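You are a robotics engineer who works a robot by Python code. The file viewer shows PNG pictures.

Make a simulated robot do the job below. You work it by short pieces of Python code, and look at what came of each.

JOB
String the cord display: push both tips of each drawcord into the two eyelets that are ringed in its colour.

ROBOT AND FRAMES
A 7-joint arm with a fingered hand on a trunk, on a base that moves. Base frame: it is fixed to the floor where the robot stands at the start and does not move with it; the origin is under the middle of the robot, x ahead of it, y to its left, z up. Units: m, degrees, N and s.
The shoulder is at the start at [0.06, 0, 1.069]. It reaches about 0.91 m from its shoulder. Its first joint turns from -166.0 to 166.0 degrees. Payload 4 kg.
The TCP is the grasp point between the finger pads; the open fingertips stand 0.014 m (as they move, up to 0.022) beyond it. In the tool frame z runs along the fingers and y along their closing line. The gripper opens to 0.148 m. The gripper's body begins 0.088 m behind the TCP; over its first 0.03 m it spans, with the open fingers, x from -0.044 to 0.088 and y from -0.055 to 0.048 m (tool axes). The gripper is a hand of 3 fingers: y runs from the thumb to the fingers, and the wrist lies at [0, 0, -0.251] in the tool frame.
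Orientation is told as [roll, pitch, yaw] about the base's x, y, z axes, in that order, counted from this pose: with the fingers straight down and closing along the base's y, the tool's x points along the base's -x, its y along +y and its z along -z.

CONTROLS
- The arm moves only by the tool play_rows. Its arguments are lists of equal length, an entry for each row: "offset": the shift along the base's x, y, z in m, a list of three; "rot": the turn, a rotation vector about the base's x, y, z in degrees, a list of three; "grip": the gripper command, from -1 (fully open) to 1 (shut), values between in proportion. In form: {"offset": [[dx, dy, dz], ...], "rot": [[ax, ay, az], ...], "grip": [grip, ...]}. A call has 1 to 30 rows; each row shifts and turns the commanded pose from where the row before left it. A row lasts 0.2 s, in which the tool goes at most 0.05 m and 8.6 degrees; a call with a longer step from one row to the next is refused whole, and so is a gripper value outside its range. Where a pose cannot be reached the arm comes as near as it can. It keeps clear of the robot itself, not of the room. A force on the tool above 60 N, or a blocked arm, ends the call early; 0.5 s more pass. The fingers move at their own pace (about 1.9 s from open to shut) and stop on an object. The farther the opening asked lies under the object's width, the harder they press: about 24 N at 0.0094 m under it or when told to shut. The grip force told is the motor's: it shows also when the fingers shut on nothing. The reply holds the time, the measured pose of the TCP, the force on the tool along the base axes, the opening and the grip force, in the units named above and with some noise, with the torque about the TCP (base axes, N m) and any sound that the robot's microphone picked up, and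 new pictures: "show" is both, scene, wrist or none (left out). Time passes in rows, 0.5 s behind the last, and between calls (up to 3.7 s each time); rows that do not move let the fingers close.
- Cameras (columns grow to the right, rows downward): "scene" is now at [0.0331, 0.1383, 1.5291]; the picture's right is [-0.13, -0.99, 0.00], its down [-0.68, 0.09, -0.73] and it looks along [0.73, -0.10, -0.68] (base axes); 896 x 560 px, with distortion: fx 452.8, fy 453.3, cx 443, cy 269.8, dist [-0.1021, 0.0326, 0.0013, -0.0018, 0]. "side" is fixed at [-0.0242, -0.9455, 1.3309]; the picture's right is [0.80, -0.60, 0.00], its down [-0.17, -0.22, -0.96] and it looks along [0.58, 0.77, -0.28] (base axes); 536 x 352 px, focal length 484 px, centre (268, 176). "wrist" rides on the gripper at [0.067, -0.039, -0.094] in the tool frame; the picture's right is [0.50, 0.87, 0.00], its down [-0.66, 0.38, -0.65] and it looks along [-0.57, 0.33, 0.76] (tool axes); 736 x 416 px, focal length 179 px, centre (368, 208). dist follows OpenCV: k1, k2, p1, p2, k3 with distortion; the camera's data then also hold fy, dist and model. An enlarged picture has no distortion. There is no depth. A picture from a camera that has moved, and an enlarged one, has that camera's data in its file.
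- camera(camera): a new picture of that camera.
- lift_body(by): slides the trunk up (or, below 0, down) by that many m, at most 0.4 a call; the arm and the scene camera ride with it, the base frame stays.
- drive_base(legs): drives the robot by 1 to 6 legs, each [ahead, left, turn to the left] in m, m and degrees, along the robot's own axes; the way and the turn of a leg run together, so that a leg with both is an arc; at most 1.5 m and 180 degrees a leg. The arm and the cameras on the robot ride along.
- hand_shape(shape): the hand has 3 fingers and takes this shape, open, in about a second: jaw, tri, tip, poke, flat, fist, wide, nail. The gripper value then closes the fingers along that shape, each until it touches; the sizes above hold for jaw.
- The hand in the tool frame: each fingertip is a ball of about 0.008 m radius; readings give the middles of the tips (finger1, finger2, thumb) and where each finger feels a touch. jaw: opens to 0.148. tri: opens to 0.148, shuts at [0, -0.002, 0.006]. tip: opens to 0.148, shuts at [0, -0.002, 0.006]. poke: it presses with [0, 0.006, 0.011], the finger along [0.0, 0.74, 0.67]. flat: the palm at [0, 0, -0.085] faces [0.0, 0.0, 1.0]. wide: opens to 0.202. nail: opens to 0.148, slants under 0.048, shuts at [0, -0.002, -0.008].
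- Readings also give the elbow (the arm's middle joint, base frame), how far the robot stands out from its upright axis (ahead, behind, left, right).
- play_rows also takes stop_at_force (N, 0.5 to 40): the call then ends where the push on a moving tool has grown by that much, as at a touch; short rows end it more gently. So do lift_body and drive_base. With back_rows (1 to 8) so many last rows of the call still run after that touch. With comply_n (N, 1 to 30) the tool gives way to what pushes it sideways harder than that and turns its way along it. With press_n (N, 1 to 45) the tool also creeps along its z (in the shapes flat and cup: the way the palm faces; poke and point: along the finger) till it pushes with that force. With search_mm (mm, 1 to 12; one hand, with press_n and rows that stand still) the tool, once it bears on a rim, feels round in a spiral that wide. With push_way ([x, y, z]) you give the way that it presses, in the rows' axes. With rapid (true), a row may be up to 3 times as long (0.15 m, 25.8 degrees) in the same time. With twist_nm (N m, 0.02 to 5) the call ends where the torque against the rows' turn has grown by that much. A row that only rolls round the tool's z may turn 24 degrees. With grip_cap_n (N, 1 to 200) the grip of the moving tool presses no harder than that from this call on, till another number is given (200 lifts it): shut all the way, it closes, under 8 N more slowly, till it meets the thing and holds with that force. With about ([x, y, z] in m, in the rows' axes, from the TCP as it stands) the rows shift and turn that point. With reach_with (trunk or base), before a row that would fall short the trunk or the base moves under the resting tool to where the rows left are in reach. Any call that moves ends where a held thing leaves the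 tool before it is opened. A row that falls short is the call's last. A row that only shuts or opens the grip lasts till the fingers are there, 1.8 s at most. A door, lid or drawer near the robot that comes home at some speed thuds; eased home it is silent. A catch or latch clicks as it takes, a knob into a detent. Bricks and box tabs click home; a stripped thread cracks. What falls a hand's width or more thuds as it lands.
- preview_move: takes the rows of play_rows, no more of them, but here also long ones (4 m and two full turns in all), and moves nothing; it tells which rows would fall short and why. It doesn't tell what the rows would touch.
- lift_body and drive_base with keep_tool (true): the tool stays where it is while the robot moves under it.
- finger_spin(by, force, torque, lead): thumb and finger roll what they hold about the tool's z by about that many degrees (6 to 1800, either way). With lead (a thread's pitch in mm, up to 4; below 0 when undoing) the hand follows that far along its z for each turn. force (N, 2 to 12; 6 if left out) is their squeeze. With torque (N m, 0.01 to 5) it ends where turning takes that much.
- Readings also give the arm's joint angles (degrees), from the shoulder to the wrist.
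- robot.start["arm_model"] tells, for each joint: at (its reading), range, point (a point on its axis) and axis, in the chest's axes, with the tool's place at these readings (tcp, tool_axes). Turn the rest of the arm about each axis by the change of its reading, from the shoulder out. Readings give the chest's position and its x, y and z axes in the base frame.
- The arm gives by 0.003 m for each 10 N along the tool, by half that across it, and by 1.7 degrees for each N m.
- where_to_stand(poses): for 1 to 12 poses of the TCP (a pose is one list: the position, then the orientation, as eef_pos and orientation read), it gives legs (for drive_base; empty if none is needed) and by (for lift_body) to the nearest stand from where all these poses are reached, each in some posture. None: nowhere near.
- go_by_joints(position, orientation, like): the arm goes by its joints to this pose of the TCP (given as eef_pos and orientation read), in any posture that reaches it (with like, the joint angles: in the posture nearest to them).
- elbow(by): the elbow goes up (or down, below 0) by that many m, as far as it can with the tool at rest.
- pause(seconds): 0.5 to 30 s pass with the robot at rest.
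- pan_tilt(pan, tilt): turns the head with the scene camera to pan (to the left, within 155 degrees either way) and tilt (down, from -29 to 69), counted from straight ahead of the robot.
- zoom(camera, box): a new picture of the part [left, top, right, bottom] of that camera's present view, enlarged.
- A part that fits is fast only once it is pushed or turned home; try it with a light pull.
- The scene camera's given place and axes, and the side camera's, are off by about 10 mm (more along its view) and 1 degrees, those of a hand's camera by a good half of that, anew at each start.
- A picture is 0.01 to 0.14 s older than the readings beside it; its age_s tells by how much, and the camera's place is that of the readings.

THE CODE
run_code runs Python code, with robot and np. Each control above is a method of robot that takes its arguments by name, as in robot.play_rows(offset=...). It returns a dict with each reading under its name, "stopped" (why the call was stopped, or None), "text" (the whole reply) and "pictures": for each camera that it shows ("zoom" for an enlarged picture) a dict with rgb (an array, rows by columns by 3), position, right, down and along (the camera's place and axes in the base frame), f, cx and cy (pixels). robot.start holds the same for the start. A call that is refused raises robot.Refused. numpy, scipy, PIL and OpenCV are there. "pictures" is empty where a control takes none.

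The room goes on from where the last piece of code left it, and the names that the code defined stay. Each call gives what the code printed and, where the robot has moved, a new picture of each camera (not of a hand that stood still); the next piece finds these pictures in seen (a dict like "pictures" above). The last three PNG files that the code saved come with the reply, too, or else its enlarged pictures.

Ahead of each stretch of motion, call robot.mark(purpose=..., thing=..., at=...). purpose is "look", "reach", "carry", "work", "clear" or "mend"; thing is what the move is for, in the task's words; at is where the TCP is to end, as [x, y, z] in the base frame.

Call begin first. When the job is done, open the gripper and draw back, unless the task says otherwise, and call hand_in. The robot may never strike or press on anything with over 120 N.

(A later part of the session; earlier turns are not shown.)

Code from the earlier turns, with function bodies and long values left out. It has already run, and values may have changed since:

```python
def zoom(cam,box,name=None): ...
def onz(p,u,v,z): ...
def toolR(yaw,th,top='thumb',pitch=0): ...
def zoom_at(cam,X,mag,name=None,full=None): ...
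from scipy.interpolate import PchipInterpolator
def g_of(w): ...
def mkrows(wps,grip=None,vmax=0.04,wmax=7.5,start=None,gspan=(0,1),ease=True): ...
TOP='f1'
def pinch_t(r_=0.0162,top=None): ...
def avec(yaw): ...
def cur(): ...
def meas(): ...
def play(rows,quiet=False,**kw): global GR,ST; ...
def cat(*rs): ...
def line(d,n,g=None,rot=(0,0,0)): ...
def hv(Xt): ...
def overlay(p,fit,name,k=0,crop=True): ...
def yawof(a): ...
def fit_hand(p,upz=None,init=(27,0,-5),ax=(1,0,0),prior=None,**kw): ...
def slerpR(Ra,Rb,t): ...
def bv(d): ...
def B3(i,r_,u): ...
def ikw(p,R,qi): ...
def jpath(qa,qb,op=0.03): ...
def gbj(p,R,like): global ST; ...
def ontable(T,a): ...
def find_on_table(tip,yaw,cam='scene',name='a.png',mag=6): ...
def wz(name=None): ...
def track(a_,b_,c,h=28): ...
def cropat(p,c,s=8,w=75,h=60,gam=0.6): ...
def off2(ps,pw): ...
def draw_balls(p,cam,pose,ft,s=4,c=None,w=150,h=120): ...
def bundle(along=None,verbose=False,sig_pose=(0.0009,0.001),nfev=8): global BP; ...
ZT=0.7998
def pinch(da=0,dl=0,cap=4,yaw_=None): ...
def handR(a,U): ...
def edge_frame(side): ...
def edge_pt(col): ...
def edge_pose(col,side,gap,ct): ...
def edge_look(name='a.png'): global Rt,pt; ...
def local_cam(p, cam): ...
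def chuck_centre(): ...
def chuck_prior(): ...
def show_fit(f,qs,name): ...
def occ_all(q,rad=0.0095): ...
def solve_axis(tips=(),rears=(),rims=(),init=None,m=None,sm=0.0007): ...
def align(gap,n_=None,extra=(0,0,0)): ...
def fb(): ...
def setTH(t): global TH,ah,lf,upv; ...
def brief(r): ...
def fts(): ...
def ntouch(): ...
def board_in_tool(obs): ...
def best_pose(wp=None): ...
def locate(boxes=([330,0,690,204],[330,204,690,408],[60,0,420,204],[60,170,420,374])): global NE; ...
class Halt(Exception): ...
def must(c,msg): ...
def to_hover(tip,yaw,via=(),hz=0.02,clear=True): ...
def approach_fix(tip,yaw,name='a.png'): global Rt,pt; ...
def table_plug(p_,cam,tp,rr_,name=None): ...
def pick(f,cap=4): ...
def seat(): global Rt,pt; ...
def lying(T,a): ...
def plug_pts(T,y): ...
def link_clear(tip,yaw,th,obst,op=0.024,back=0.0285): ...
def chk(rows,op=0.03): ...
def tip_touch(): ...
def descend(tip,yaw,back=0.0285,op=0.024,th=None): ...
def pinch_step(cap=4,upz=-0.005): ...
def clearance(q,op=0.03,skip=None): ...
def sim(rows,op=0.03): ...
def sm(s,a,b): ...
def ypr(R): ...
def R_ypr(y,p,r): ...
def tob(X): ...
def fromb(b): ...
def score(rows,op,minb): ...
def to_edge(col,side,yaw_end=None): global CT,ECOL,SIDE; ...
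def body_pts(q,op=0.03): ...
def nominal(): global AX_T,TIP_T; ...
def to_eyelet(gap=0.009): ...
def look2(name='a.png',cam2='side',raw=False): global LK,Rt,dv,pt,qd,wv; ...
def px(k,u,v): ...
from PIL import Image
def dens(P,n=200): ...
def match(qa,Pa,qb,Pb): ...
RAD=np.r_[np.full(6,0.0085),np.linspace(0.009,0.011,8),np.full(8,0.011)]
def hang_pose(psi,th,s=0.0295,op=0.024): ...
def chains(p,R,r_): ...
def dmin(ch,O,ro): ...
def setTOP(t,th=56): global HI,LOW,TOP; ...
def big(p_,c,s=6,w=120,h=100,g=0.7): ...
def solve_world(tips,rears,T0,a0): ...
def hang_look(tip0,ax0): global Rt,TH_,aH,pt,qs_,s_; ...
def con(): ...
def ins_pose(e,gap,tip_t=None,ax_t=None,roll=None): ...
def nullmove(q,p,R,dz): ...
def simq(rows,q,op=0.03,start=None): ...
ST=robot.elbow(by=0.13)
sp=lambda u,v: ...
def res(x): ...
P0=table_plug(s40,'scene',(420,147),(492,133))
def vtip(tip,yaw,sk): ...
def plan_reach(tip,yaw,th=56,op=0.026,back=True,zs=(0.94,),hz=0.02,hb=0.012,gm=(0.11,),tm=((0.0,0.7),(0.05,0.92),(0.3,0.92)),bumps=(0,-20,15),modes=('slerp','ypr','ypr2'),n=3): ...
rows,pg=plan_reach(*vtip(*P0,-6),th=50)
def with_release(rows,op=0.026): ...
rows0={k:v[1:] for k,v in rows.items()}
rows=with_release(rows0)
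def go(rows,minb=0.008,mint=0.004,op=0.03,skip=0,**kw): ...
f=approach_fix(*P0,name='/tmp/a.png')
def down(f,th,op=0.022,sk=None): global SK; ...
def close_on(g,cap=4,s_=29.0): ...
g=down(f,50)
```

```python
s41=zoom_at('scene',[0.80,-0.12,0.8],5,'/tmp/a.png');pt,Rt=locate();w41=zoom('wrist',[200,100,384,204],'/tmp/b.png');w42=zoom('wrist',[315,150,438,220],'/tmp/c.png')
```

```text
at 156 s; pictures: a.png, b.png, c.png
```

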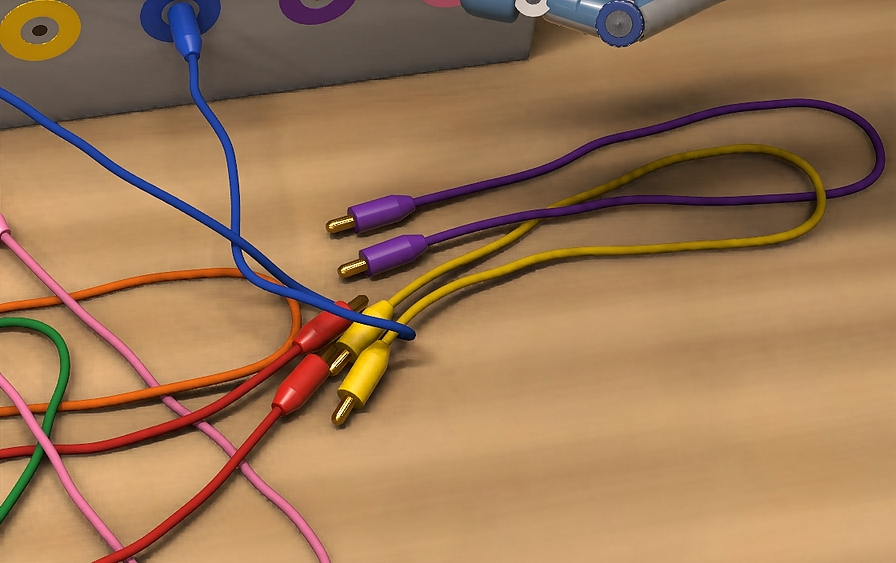

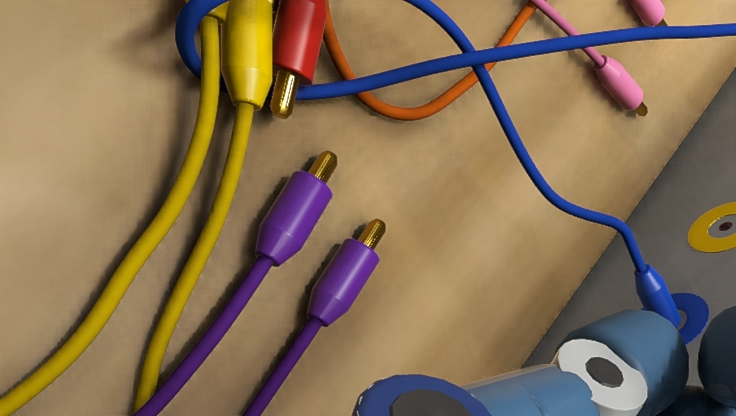

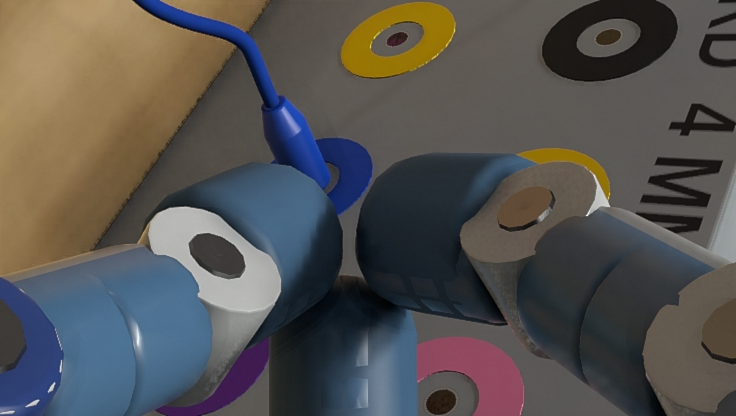

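```python
COL='purple';P0=table_plug(s41,'scene',(327,229),(415,203));P1=table_plug(s41,'scene',(338,274),(428,239))
qs=local_cam(s41,'scene')
def cord_px(q,pts,z=0.0025,n=80): return dens([onz(q,u,v,ZT+z) for u,v in pts],n)
C_p1=cord_px(qs,[(428,239),(480,225),(540,211),(600,202),(700,200),(800,197)],0.004)
C_ya=cord_px(qs,[(390,303),(440,272),(500,242),(550,205),(620,181),(680,156),(750,148)])
C_p0=cord_px(qs,[(415,203),(470,190),(540,170),(600,140),(700,116),(800,103)])
def obs_arr(*plugs,cords=()):
    O=[np.r_[x,r] for P in plugs for x,r in plug_pts(*P)]+[np.r_[x,0.0023] for C in cords for x in C];return np.array(O)
def touch_dz(th): return 0.0028+(56-th)*0.00007
def pose_at(G,yaw,th,dz=0):
    R=toolR(yaw,th,TOP);return np.r_[G[:2],ZT+0.008+touch_dz(th)+dz]-R@pinch_t(),R
def lclear(G,yaw,th,O,r_=0.016,per=False):
    p,R=pose_at(G,yaw,th);ch=chains(p,R,r_);d=[(np.linalg.norm(ch[k][:,None]-O[None,:,:3],axis=2)-RAD[:,None]-O[None,:,3]).min() for k in LOW]
    return np.round(np.array(d)*1000,1) if per else round(min(d)*1000,1)
O=obs_arr(P1,cords=(C_p1,C_ya));G0=P0[0]-0.029*avec(P0[1]);print(G0,tob(G0),'spacing',np.linalg.norm(G0-(P1[0]-0.029*avec(P1[1]))))
print('at start',[(th,lclear(G0,P0[1],th,O,0.017,True).tolist()) for th in(15,22,28,35)])
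qn=np.array(ST['joint angles'])
for dx,dy in((0.015,0.0),(0.02,0.01),(0.02,0.02),(0.015,0.03),(0.025,0.02),(0.01,0.04)):
  for yw in(95,85,75):
    G=G0+[dx,dy,0];p,R=pose_at(G,yw,56);q,ok=ikw(p,R,qn);print(dx,dy,yw,'link',lclear(G,yw,56,O),'board',round(clearance(q,0.012)[0]*1000),ok,q.round().astype(int),'tip',tob(G+0.029*avec(yw)).round(3))
Image.new('RGB',(8,8)).save('/tmp/a.png')
```

```text
purple [ 0.8273 -0.0761  0.8052] yaw 104.1 (click 103.7, len 41.5) 131 103
purple [ 0.8027 -0.0775  0.8052] yaw 107.5 (click 108.8, len 43.7) 124 93
[ 0.8343 -0.1042  0.8052] [0.0813 0.2    0.8052] spacing 0.022922426392757968
at start [(15, [24.3, -2.1]), (22, [24.2, -2.6]), (28, [24.1, -3.2]), (35, [24.0, -3.9])]
0.015 0.0 95 link -2.7 board 24 False [  23   89    9   20 -140  -98  120] tip [0.067 0.172 0.805]
0.015 0.0 85 link -3.5 board 24 True [  27   78    9   44 -136  -83  117] tip [0.062 0.172 0.805]
0.015 0.0 75 link -5.8 board 33 True [  29   70   11   62 -131  -70  114] tip [0.057 0.173 0.805]
0.02 0.01 95 link 0.8 board 20 False [  23   88    9   22 -140  -97  120] tip [0.062 0.162 0.805]
0.02 0.01 85 link -1.7 board 19 True [  26   78   10   43 -136  -82  118] tip [0.056 0.163 0.805]
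0.02 0.01 75 link -3.9 board 27 True [  28   70   11   61 -131  -69  115] tip [0.052 0.164 0.805]
0.02 0.02 95 link 0.6 board 15 False [  22   90    9   19 -140  -97  122] tip [0.061 0.152 0.805]
0.02 0.02 85 link -2.3 board 18 True [  25   77   10   46 -136  -81  117] tip [0.056 0.153 0.805]
0.02 0.02 75 link -4.1 board 27 True [  28   70   11   63 -130  -68  114] tip [0.051 0.154 0.805]
0.015 0.03 95 link -2.4 board 13 True [  21   89   10   21 -140  -96  122] tip [0.065 0.142 0.805]
0.015 0.03 85 link -3.9 board 22 True [  25   75   10   50 -135  -78  116] tip [0.06  0.142 0.805]
0.015 0.03 75 link -4.5 board 31 True [  27   68   12   66 -130  -66  113] tip [0.055 0.143 0.805]
0.025 0.02 95 link 4.2 board 16 False [  22   88    9   23 -140  -96  120] tip [0.056 0.153 0.805]
0.025 0.02 85 link 0.5 board 13 True [  25   79   10   43 -136  -82  118] tip [0.051 0.153 0.805]
0.025 0.02 75 link -1.9 board 22 True [  27   71   11   61 -130  -68  115] tip [0.046 0.154 0.805]
0.01 0.04 95 link -3.6 board 18 True [  22   84   10   32 -140  -91  118] tip [0.07  0.132 0.805]
0.01 0.04 85 link -3.9 board 27 True [  25   73   11   54 -135  -76  115] tip [0.065 0.132 0.805]
0.01 0.04 75 link -2.0 board 29 True [  27   67   12   69 -129  -64  112] tip [0.06  0.133 0.805]
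at 156 s; pictures: a.png
```

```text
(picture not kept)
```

```python
for dx,dy in((0.03,0.01),(0.033,0.015),(0.036,0.015)):
  for yw in(86,82,78):
    G=G0+[dx,dy,0];p,R=pose_at(G,yw,56);q,ok=ikw(p,R,qn);print(dx,dy,yw,'link',lclear(G,yw,56,O),'board',round(clearance(q,0.012)[0]*1000),ok,q.round().astype(int),'tip',tob(G+0.029*avec(yw)).round(3))
for th in(25,30,35):
  for yw in(104,98,92):
    p,R=pose_at(G0,yw,th);q,ok=ikw(p,R,qn);print(th,yw,ok,q.round().astype(int),np.round(clearance(q,0.018),3),lclear(G0,yw,th,O,0.017))
Image.new('RGB',(8,8)).save('/tmp/a.png')
```

```text
0.03 0.01 86 link 3.7 board 8 True [  24   83   10   34 -137  -86  121] tip [0.047 0.163 0.805]
0.03 0.01 82 link 3.0 board 11 True [  26   78   10   44 -135  -80  119] tip [0.045 0.163 0.805]
0.03 0.01 78 link 2.5 board 15 True [  27   74   10   52 -133  -74  117] tip [0.043 0.164 0.805]
0.033 0.015 86 link 5.3 board 4 True [  24   83   10   33 -137  -86  121] tip [0.044 0.158 0.805]
0.033 0.015 82 link 4.6 board 8 True [  25   78   10   44 -135  -79  119] tip [0.042 0.159 0.805]
0.033 0.015 78 link 3.3 board 11 True [  26   75   10   52 -133  -74  118] tip [0.04  0.159 0.805]
0.036 0.015 86 link 6.5 board 1 True [  24   85   10   30 -137  -87  123] tip [0.041 0.158 0.805]
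0.036 0.015 82 link 5.8 board 5 True [  25   79   10   42 -135  -80  120] tip [0.039 0.159 0.805]
0.036 0.015 78 link 5.2 board 8 True [  26   75   10   50 -133  -74  119] tip [0.037 0.159 0.805]
25 104 True [  12   66   -1   52 -156  -75  115] [0.025 0.003] -2.9
25 98 True [  12   64   -2   57 -154  -71  118] [0.028 0.003] -3.1
25 92 True [  13   61   -2   61 -152  -67  121] [0.031 0.003] -3.0
30 104 True [  15   69    1   47 -154  -80  114] [0.024 0.002] -3.4
30 98 True [  15   66    0   53 -152  -75  117] [0.028 0.002] -3.6
30 92 True [  15   64    0   59 -149  -70  119] [0.032 0.002] -3.5
35 104 True [  17   73    2   41 -152  -85  114] [0.022 0.002] -3.9
35 98 True [  17   69    2   49 -150  -79  116] [0.027 0.002] -4.2
35 92 True [  18   66    2   56 -147  -73  118] [0.032 0.002] -4.0
at 156 s; pictures: a.png
```

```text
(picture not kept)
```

```python
setTH(28);YW=100
Gs=G0-0.004*avec(YW+90);ph,Rh=pose_at(Gs,YW,28,dz=0.02);p,R=cur()
robot.mark(purpose='mend',thing='purple drawcord tip that slipped out',at=pose_at(Gs,YW,28)[0].tolist())
go(mkrows([((p+ph)/2+B3(-8,0,0),slerpR(R,Rh,0.65)),(ph+[0,0,0.015],Rh),(ph,Rh)],g_of(0.018),vmax=0.03),minb=0.008,op=0.018)
f=approach_fix(*P0,name='/tmp/a.png');w_=wz('/tmp/b.png')
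```

```text
rows 7 clear board 0.023 table 0.022 ik True min|q6| 77 end [14, 65, 0, 51, -154, -77, 118]
t 158.2 tcp [0.8347, -0.0998, 0.8402] F [-0.8, 0.2, -0.7] grip 0.0197 0.1 q [9, 64, -11, 53, -144, -78, 113]
tip [ 0.8272 -0.0757  0.8052] shift [-0.1  0.4  0. ] yaw 104.8 pitch -0.2 70 62 cmd-true [2.8 0.2 0.7]
at 158 s; pictures: scene, wrist, side, a.png, b.png
```

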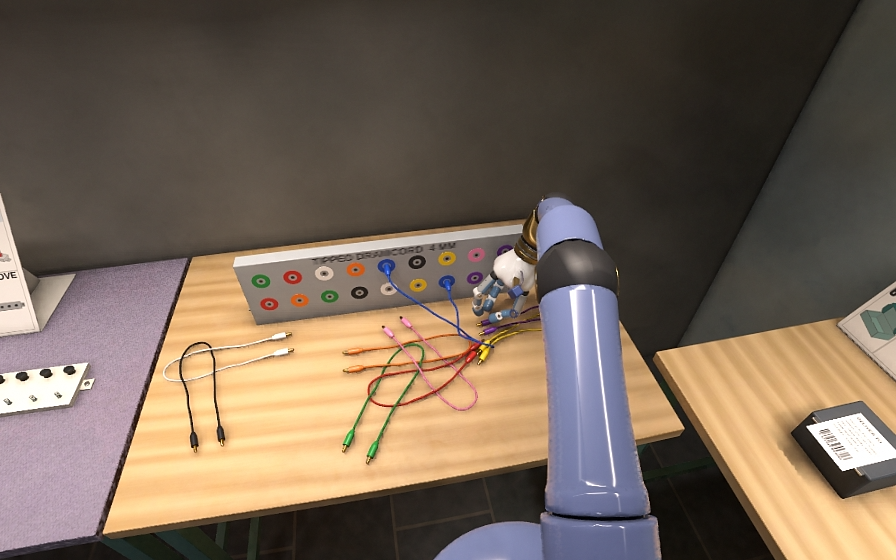

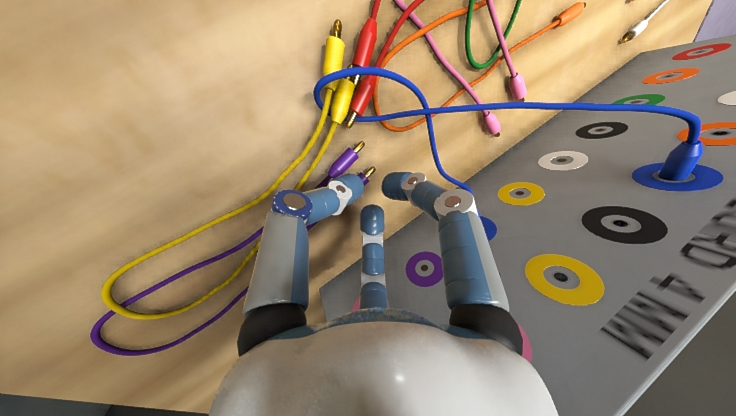

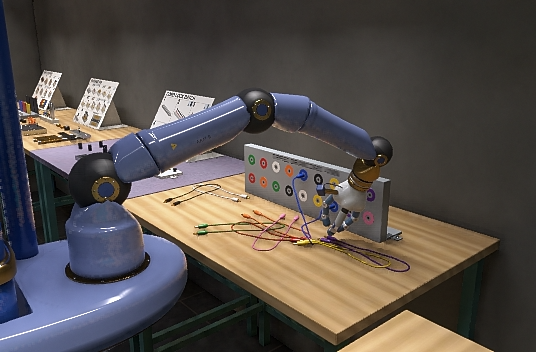

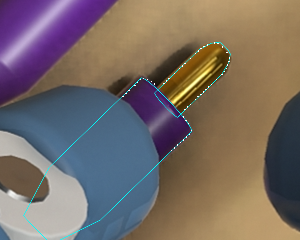

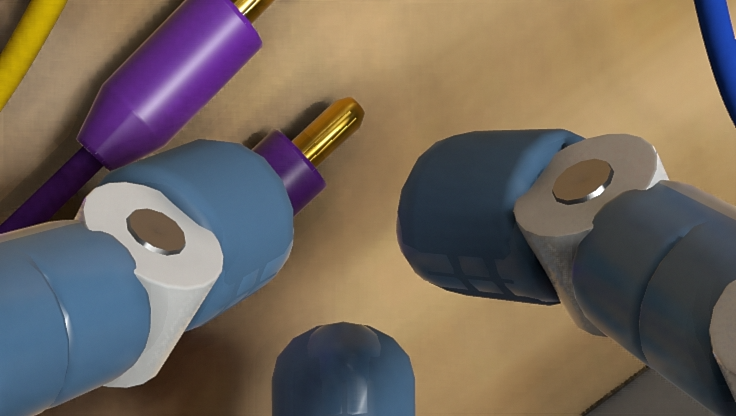

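```python
def lower(G,yaw,th,k=0.7,extra=0.006,F=3):
    pg,Rg=pose_at(G,yaw,th);e=(cur()[0]-pt)*k;e[2]=0
    rows=cat(mkrows([(pg+e+[0,0,0.012],Rg),(pg+e+[0,0,0.003],Rg)],vmax=0.005),line([0,0,-0.003-extra],int(round(1000*(0.003+extra)/1.5))))
    r=play(rows,stop_at_force=F);dz=(meas()[0]-pg)[2]*1000;print('  dz at touch %.1f'%dz);con();return dz
G0=f['T']-0.029*f['a'];Gs=G0-0.0045*avec(YW+90)
dz=lower(Gs,YW,28)
pt,Rt=locate();print('true z of tips',[round(1000*((pt+Rt@np.array(x))[2]-ZT),1) for x in ST['fingertips']]);w_=wz('/tmp/b.png');s_=zoom_at('scene',G0,6,'/tmp/a.png')
```

```text
t 160.3 tcp [0.8381, -0.0984, 0.8255] F [-1.5, -0.7, 2.6] grip 0.0176 0.1 q [9, 67, -12, 51, -143, -78, 113] stopped in row 8: the force on the tool changed by as much as was asked; the commanded pose now lies on the ro
cmd [ 0.8403 -0.0982  0.8247]
  dz at touch 4.0
  centres [[22.1, 1.1, 12.1], [0.2, -15.5, -0.6], [-0.4, 13.9, -0.8]] contacts [[-0.1, 11.0, -5.7]]
true z of tips [np.float64(27.8), np.float64(15.3), np.float64(15.0)]
at 160 s; pictures: scene, wrist, side, b.png, a.png
```

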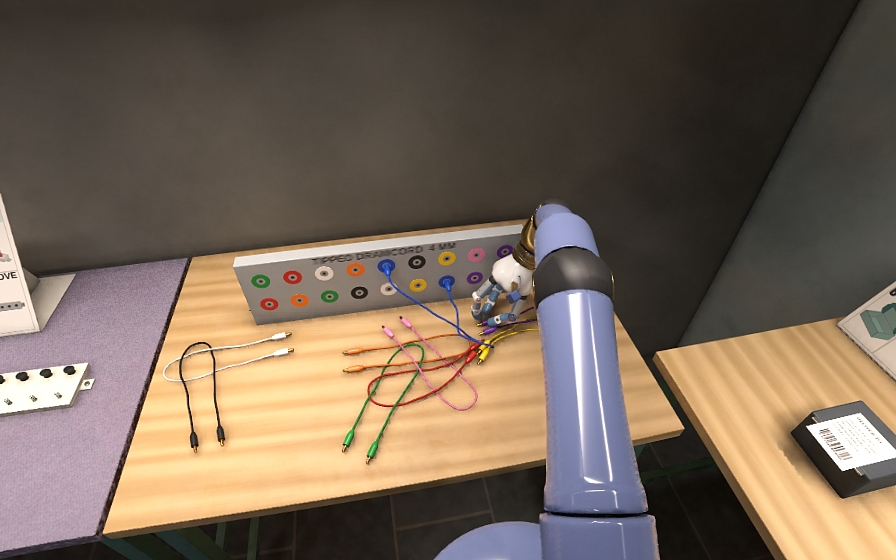

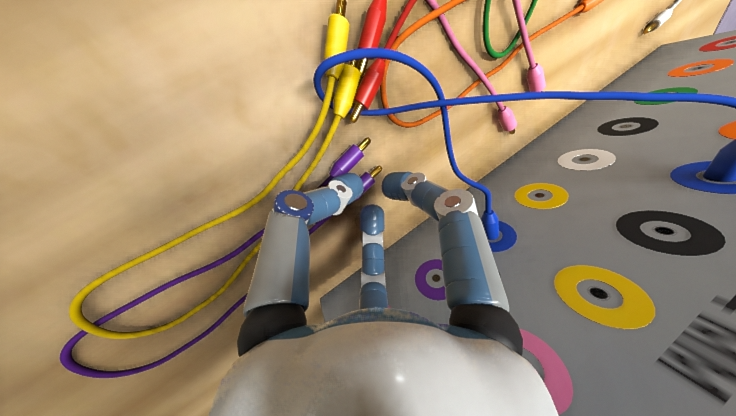

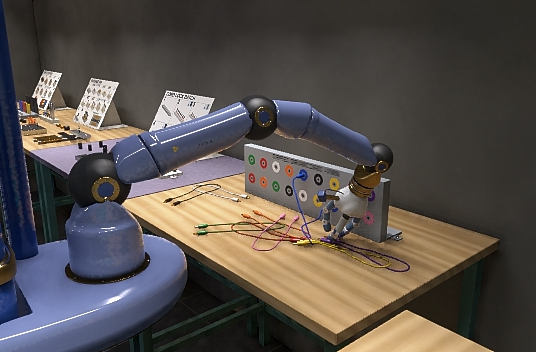

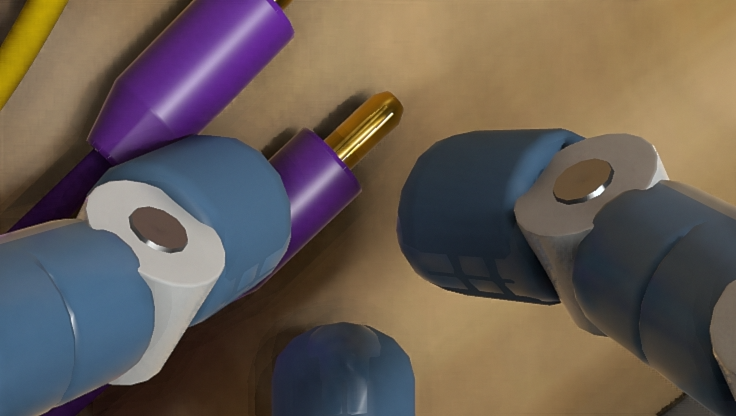

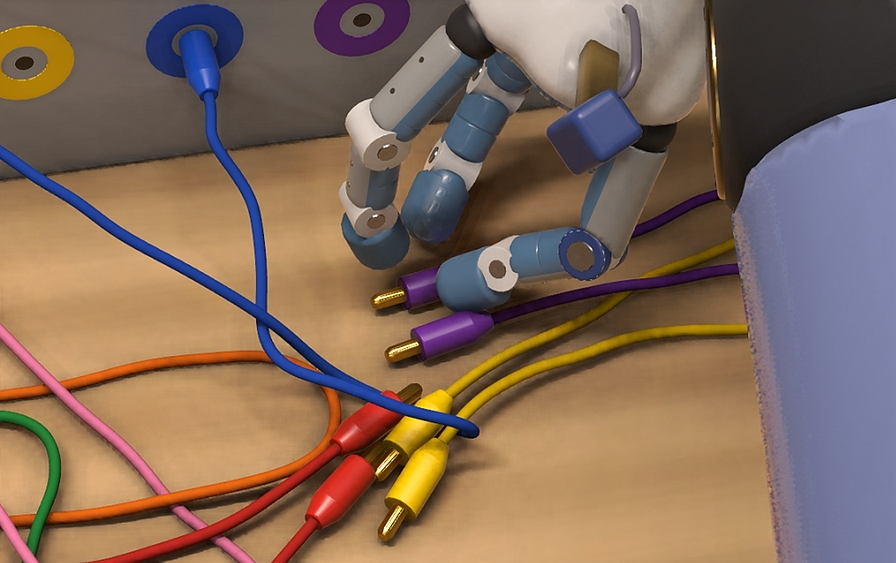

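```python
l=avec(YW+90)
rows=cat(line(0.0015*l+[0,0,0.002],1),line(0.0035*l,1),line(0.001*l+[0,0,-0.003],1),line([0,0,-0.009],6))
r=play(rows,stop_at_force=3);con()
pt,Rt=locate();print('true z of tips',[round(1000*((pt+Rt@np.array(x))[2]-ZT),1) for x in ST['fingertips']],'cmd-true',(cur()[0]-pt)*1000);w_=wz('/tmp/b.png')
g=fit_hand(w_,ZT+0.0056-(pt+Rt@pinch_t())[2],init=(29,3,-6),ax=(1,0.08,0));Image.fromarray(overlay(g['q'],g,None)[::2,::2]).save('/tmp/a.png')
```

```text
t 162.4 tcp [0.8342, -0.1003, 0.8194] F [0.6, -0.9, 1.8] grip 0.019 0.1 q [9, 66, -12, 53, -143, -77, 112] stopped in row 8: the force on the tool changed by as much as was asked; the commanded pose now lies on the ro
cmd [ 0.8343 -0.0995  0.8203]
  centres [[22.1, 1.1, 12.1], [0.2, -15.5, -0.6], [-0.4, 13.9, -0.8]] contacts [[-0.0, 13.2, -11.0]]
true z of tips [np.float64(22.5), np.float64(10.0), np.float64(9.7)] cmd-true [0.3504 1.1281 1.1526]
tip [30.1  1.9 -4.9] at 27 [ 3.1  0.1 -4.9] yaw 3.8 pitch -0.0 42 37
at 162 s; pictures: scene, wrist, side, b.png, a.png
```

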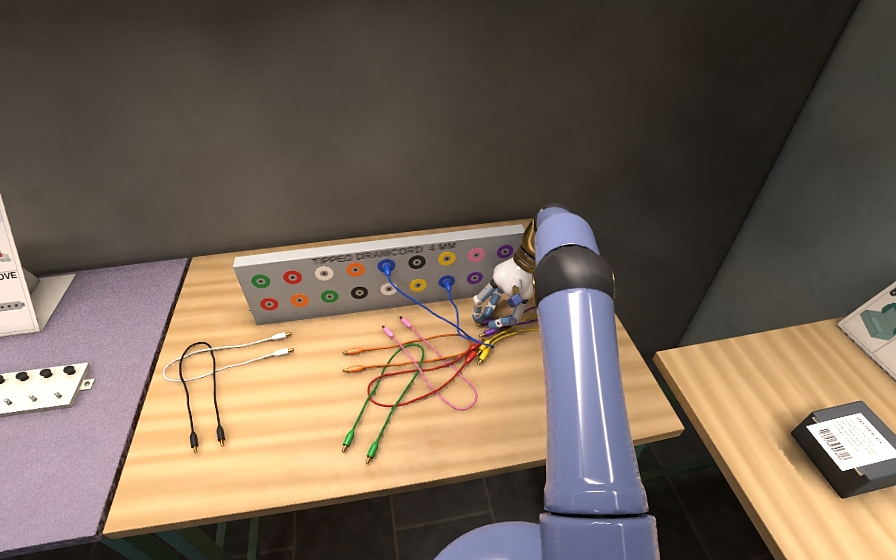

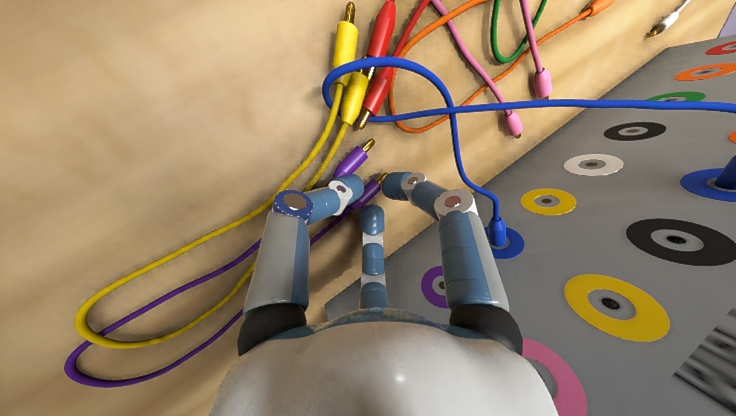

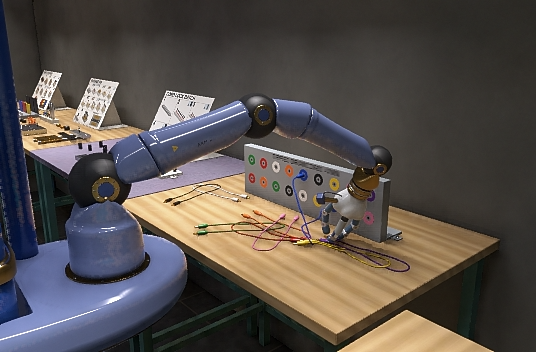

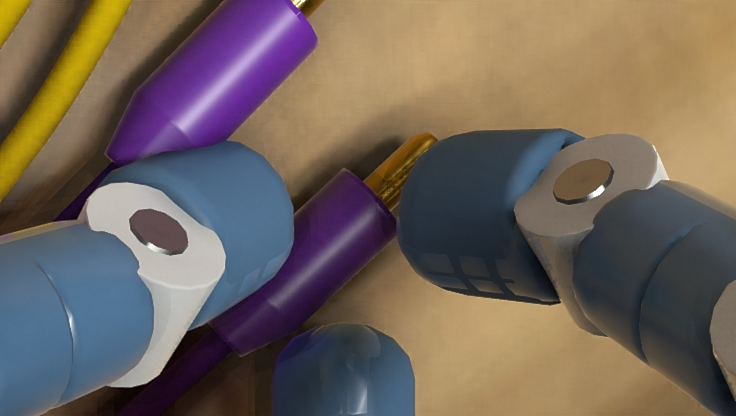

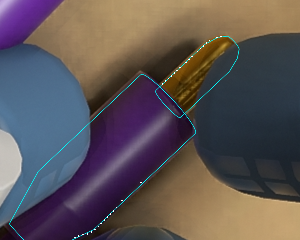

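```python
a_=avec(YW)
rows=cat(line(0.001*a_+[0,0,-0.0012],1,1.0),line([0,0,-0.001],2,1.0))
r=play(rows,grip_cap_n=4);con()
def truez():
    global pt,Rt
    pt,Rt=locate();print('  true z of tips',[round(1000*float((pt+Rt@np.array(x))[2]-ZT),1) for x in ST['fingertips']],'contacts',[round(1000*float((pt+Rt@np.array(x))[2]-ZT),1) for x in ST['touch'] if isinstance(x,(list,tuple))],'cmd-true',((cur()[0]-pt)*1000).round(1))
truez();w_=wz('/tmp/b.png')
```

```text
t 163.5 tcp [0.8352, -0.0985, 0.8189] F [-0.4, 0.9, 8.6] grip 0.0075 2.5 q [9, 67, -12, 53, -143, -77, 112]
  centres [[17.0, -0.5, 8.2], [-0.1, -12.8, 0.3], [1.0, 11.5, 1.2]] contacts [[17.6, -0.1, 0.8], [0.1, -6.5, -2.2], [3.0, 4.8, -3.0]]
  true z of tips [18.9, 11.1, 11.9] contacts [11.5, 8.5, 7.7] cmd-true [-0.7  1.  -1.3]
at 163 s; pictures: scene, wrist, side, b.png
```

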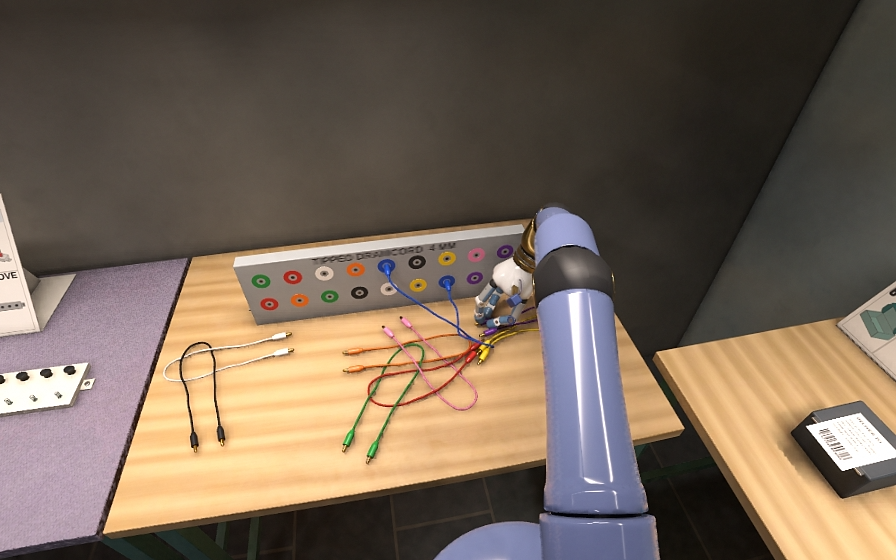

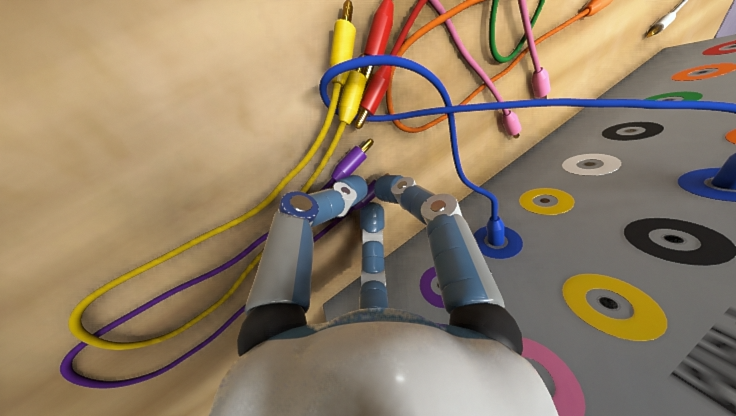

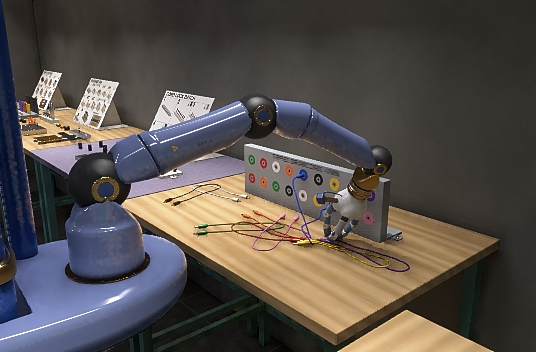

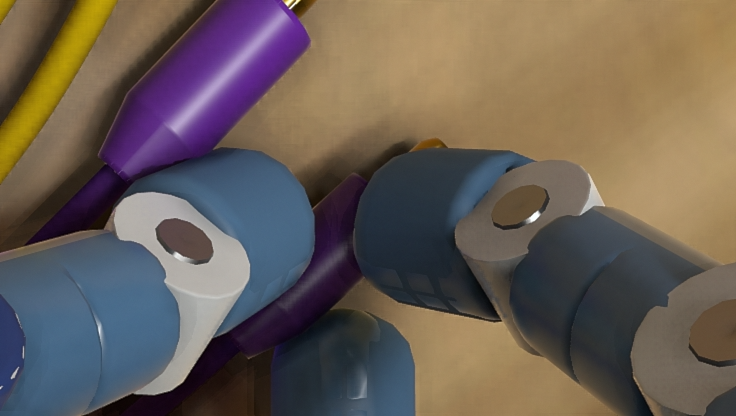

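```python
def slide_rows(Gt,yaw1,th1,via=None,z=0.0112,lean=(0.35,1.0),turn=(0.1,0.9),vmax=0.012,wmax=5):
    p,R=cur();Ga=p+R@pinch_t();y0=ypr(R)[0];th0=np.degrees(np.arccos(-R[2,2]));dy=(yaw1-y0+180)%360-180 if abs(yaw1-y0)>200 else yaw1-y0;w=[]
    P=np.array([Ga[:2]]+([np.array(v)[:2] for v in via] if via else [])+[np.array(Gt)[:2]]);d=np.r_[0,np.cumsum(np.linalg.norm(np.diff(P,axis=0),axis=1))];I=PchipInterpolator(d/d[-1],P)
    for s in np.linspace(0,1,11)[1:]:
        Rw=toolR(y0+dy*sm(s,*turn),th0+(th1-th0)*sm(s,*lean),TOP);w.append((np.r_[I(min(1,sm(s,-0.25,0.95)*1.117-0.117)) if s<1 else P[-1],ZT+z]-Rw@pinch_t(),Rw))
    return mkrows(w,vmax=vmax,wmax=wmax)
Gt=G0+[0.031,0.012,0];rows=slide_rows(Gt,80,55,z=0.0122)
robot.mark(purpose='mend',thing='purple drawcord tip, slid clear of the other one',at=pose_at(Gt,80,55)[0].tolist())
go(rows,minb=0.005,mint=-0.004,op=0.012);setTH(55);con();truez();w_=wz('/tmp/b.png')
```

```text
rows 9 clear board 0.011 table 0.003 ik True min|q6| 75 end [21, 75, -1, 48, -125, -79, 116]
t 165.7 tcp [0.8664, -0.0928, 0.8211] F [-1.3, -1.0, 1.6] grip 0.0073 4.4 q [21, 75, -2, 48, -123, -80, 116]
  centres [[7.5, -0.1, 11.3], [0.4, -8.0, 4.2], [1.1, 9.2, 3.0]] contacts [[1.5, 4.6, 2.1]]
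  true z of tips [23.3, 16.1, 14.9] contacts [14.0] cmd-true [0.3 1.1 0.3]
at 166 s; pictures: scene, wrist, side, b.png
```

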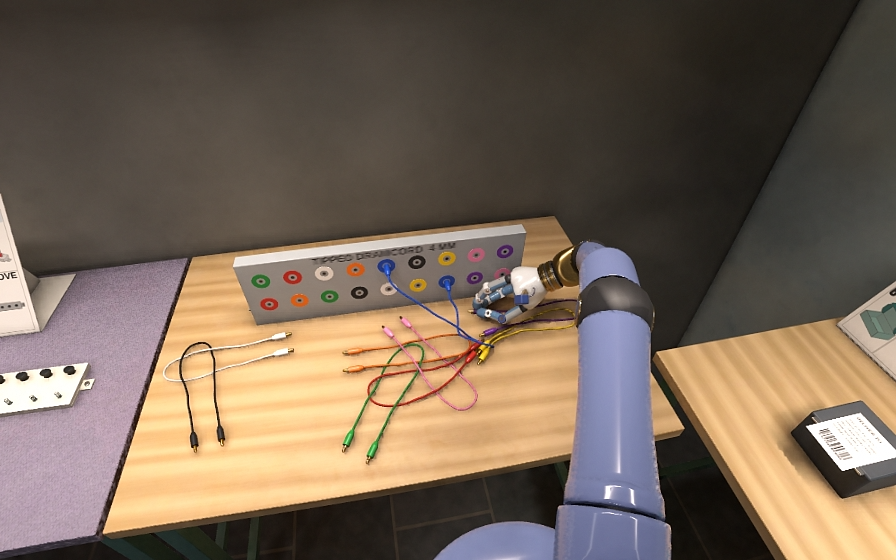

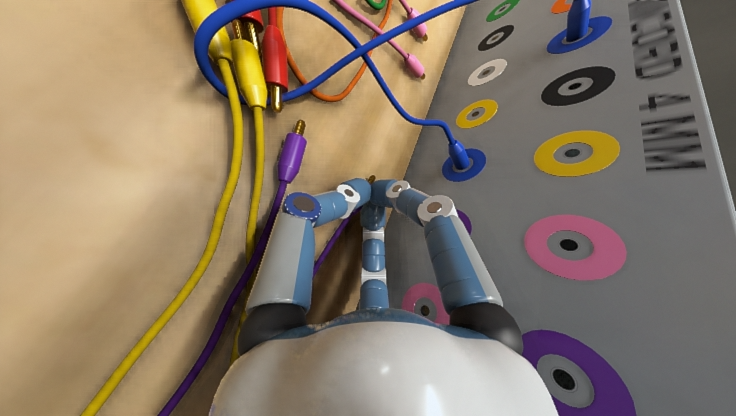

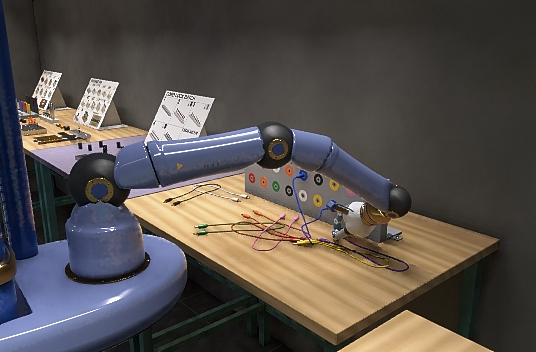

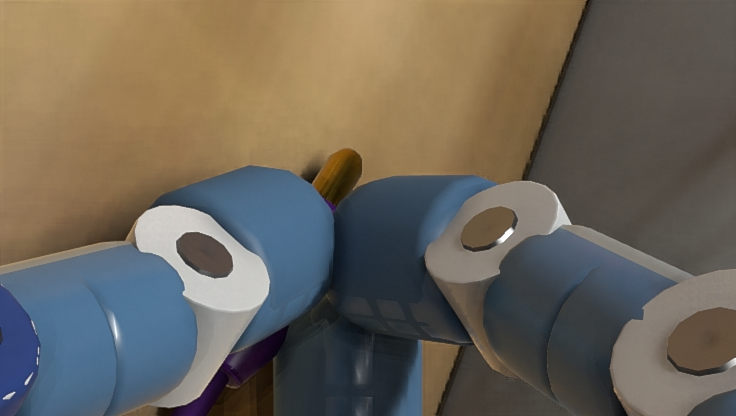

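```python
r=play(cat(line([0,0,0.002],1,g_of(0.023)),line([0,0,0],1,g_of(0.023))));truez()
w_=wz();g=fit_hand(w_,ZT+0.0056-(pt+Rt@pinch_t())[2],init=(29,1,-8),ax=(1,0.1,0),ws=(4,2.5,1.5,0.8,0.5));Image.fromarray(overlay(g['q'],g,None)[::2,::2]).save('/tmp/a.png')
```

```text
t 166.6 tcp [0.8661, -0.0931, 0.8224] F [0.2, -0.8, 0.7] grip 0.0234 0.0 q [21, 75, -2, 48, -123, -80, 116]
Traceback (most recent call last):
  File "code146", line 1, in <module>
    r=play(cat(line([0,0,0.002],1,g_of(0.023)),line([0,0,0],1,g_of(0.023))));truez()
                                                                             ~~~~~^^
  File "code144", line 6, in truez
    pt,Rt=locate();print('  true z of tips',[round(1000*float((pt+Rt@np.array(x))[2]-ZT),1) for x in ST['fingertips']],'contacts',[round(1000*float((pt+Rt@np.array(x))[2]-ZT),1) for x in ST['touch'] if isinstance(x,(list,tuple))],'cmd-true',((cur()[0]-pt)*1000).round(1))
                                                                                                                                                                                           ~~^^^^^^^^^
KeyError: 'touch'
at 167 s; pictures: scene, wrist, side, 622_zoom.png, 623_zoom.png, 624_zoom.png
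```

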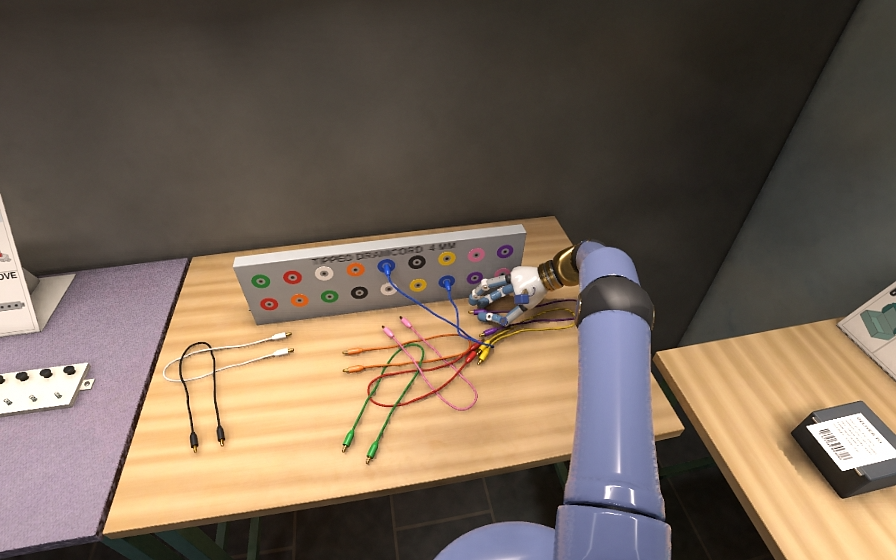

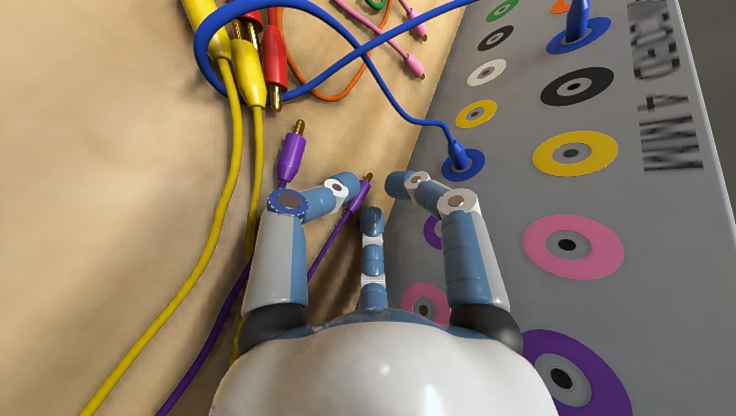

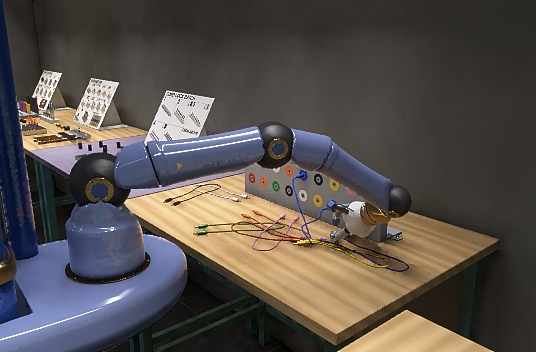

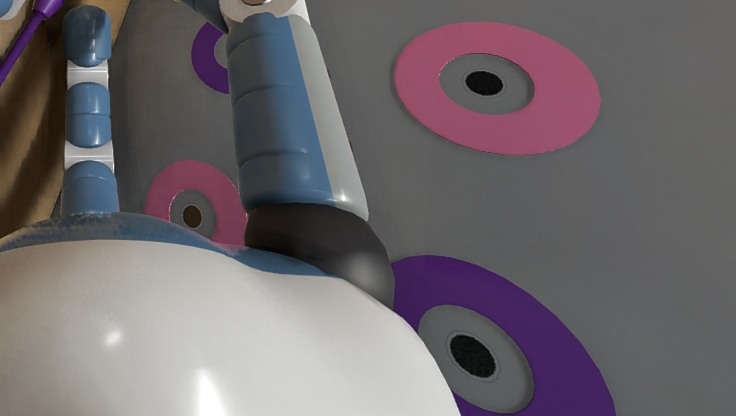

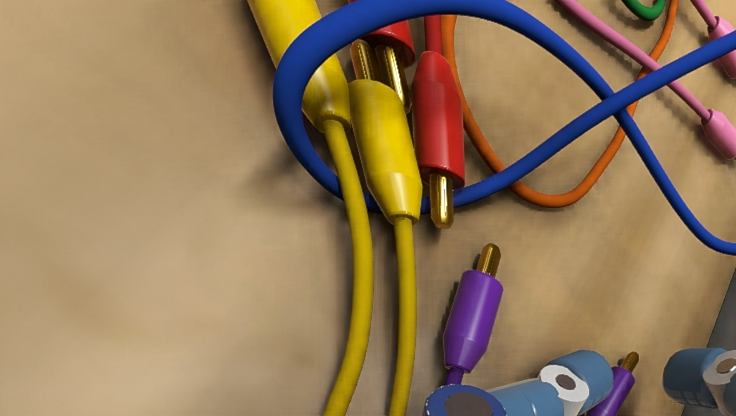

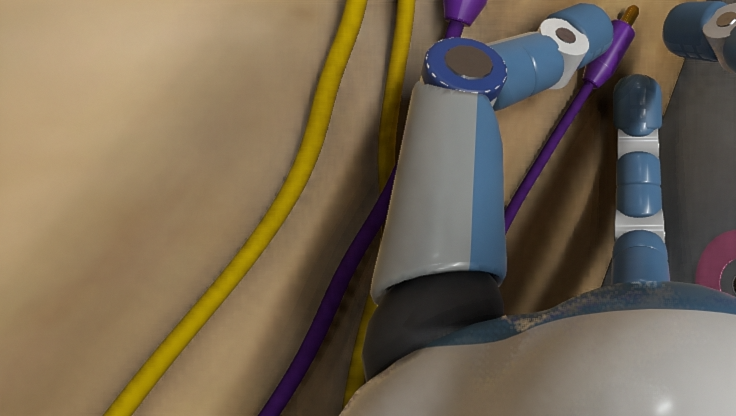

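```python
def touches(): return [np.array(x) for x in ST.get('touch',[]) if isinstance(x,(list,tuple))]
def truez():
    global pt,Rt
    pt,Rt=locate();print('  true z of tips',[round(1000*float((pt+Rt@np.array(x))[2]-ZT),1) for x in ST['fingertips']],'contacts',[round(1000*float((pt+Rt@x)[2]-ZT),1) for x in touches()],'cmd-true',((cur()[0]-pt)*1000).round(1))
def between(init=(29,0),ang=0,ws=(3,2,1.2,0.8,0.5)):
    w_=wz();z=ZT+0.0056-(pt+Rt@pinch_t())[2];s=np.radians(ang)
    g=fit_hand(w_,z,init=(init[0],init[1],z*1000),ax=(np.cos(s),np.sin(s),0),ws=ws);Image.fromarray(overlay(g['q'],g,None)[::2,::2]).save('/tmp/a.png');return g
truez();g=between((29,4),10);print(ypr(Rt))
```

```text
true z of tips [34.3, 11.4, 10.8] contacts [] cmd-true [0.  1.2 1.7]
tip [27.8  5.1 -7. ] at 27 [ 1.   1.8 -6.9] yaw 6.9 pitch -0.1 103 79 
[80.2884  0.1156  0.01  ]
at 167 s; pictures: a.png
```

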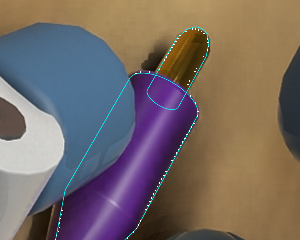

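```python
def close_press(g,z0,cap=4,s_=29.0,F=10):
    P=hv(g['T']-g['a']*s_/1000);must(abs(P[0])<5 and abs(P[1])<4.5 and g['n']>35,'plug off')
    y=ypr(cur()[1])[0];d=(P[0]-0.3)/1000*avec(y)+P[1]*0.85/1000*avec(y+90)
    rows=cat(line(d+[0,0,-(z0+1.0)/1000],1,g_of(0.017)),line([0,0,-0.0012],1,g_of(0.017)),line([0,0,-0.001],1,1.0))
    play(rows,grip_cap_n=cap);con()
    play(line([0,0,0],4,1.0),press_n=F,push_way=[0,0,-1]);con();truez()
robot.mark(purpose='reach',thing='purple drawcord tip',at=(cur()[0]+[0,0,-0.005]).tolist())
close_press(g,1.0);w_=wz('/tmp/a.png')
```

```text
t 168.5 tcp [0.8647, -0.0909, 0.8185] F [0.0, 0.2, 0.3] grip 0.0099 0.2 q [21, 75, -2, 49, -123, -80, 115]
  centres [[11.4, -0.2, 16.3], [2.2, -12.5, 2.1], [1.1, 12.8, 0.7]] contacts [[1.4, -6.0, -0.3], [2.6, 5.4, -0.6]]
t 169.6 tcp [0.8646, -0.0913, 0.8165] F [-2.1, 1.7, 10.6] grip 0.0099 3.5 q [21, 76, -2, 48, -123, -80, 115]
cmd [ 0.8648 -0.0918  0.8124]
  centres [[6.9, 0.7, 12.5], [2.7, -11.6, 3.5], [0.5, 11.1, 2.6]] contacts [[9.7, -0.2, 4.2], [1.3, -6.0, 1.1], [2.5, 7.1, -3.3]]
  true z of tips [19.2, 10.2, 9.3] contacts [11.0, 7.8, 3.4] cmd-true [ 0.8 -0.3 -4. ]
at 170 s; pictures: scene, wrist, side, a.png
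```

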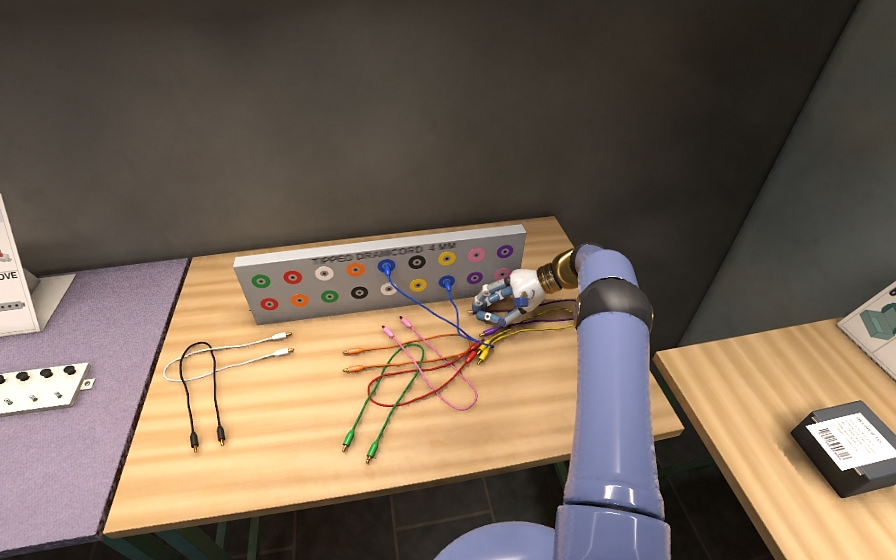

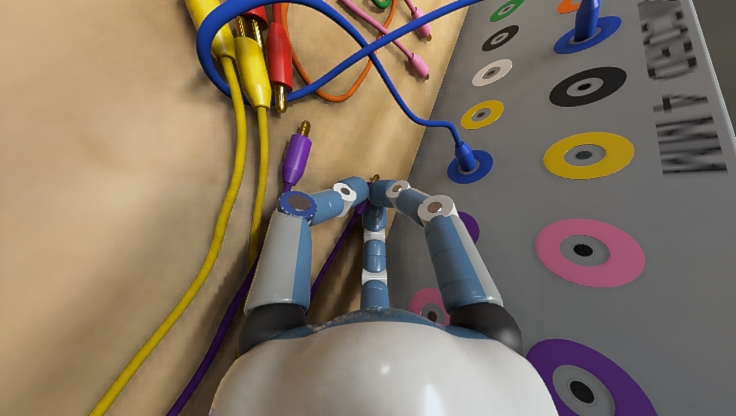

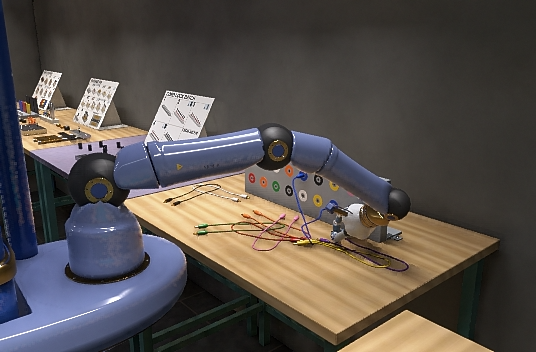

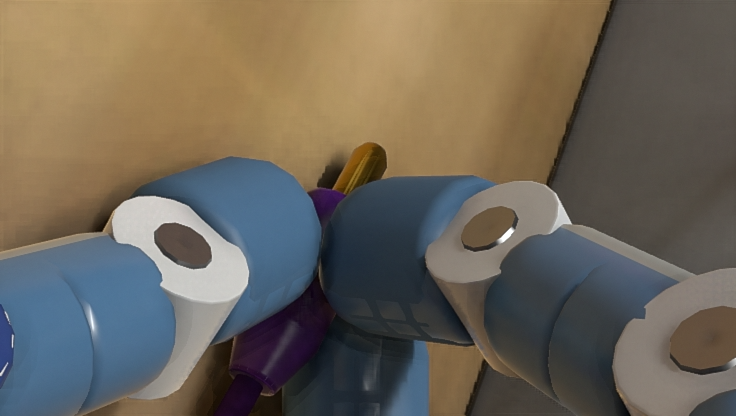

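```python
robot.mark(purpose='carry',thing='purple drawcord tip',at=edge_pose(8,1,0.008,pinch_t())[0].tolist())
r=play(cat(line([0,0,0.006],2),line([-0.001,0,0.005],1),line([-0.002,0,0.008],1)));con();truez();w_=wz('/tmp/b.png')
s_=zoom_at('scene',pt+Rt@pinch_t(),6,'/tmp/a.png')
```

```text
t 170.8 tcp [0.8615, -0.0909, 0.8317] F [0.4, -0.2, -0.8] grip 0.0093 3.1 q [21, 73, -2, 52, -123, -80, 115]
  centres [[5.9, -0.4, 10.5], [1.4, -10.3, 0.7], [-0.1, 11.7, 1.9]] contacts [[4.3, -2.1, 4.2], [1.3, -5.3, 0.6], [0.7, 5.4, -0.0]]
  true z of tips [32.7, 22.9, 24.1] contacts [26.4, 22.8, 22.1] cmd-true [ 0.5  0.5 -0.5]
at 171 s; pictures: scene, wrist, side, b.png, a.png
```

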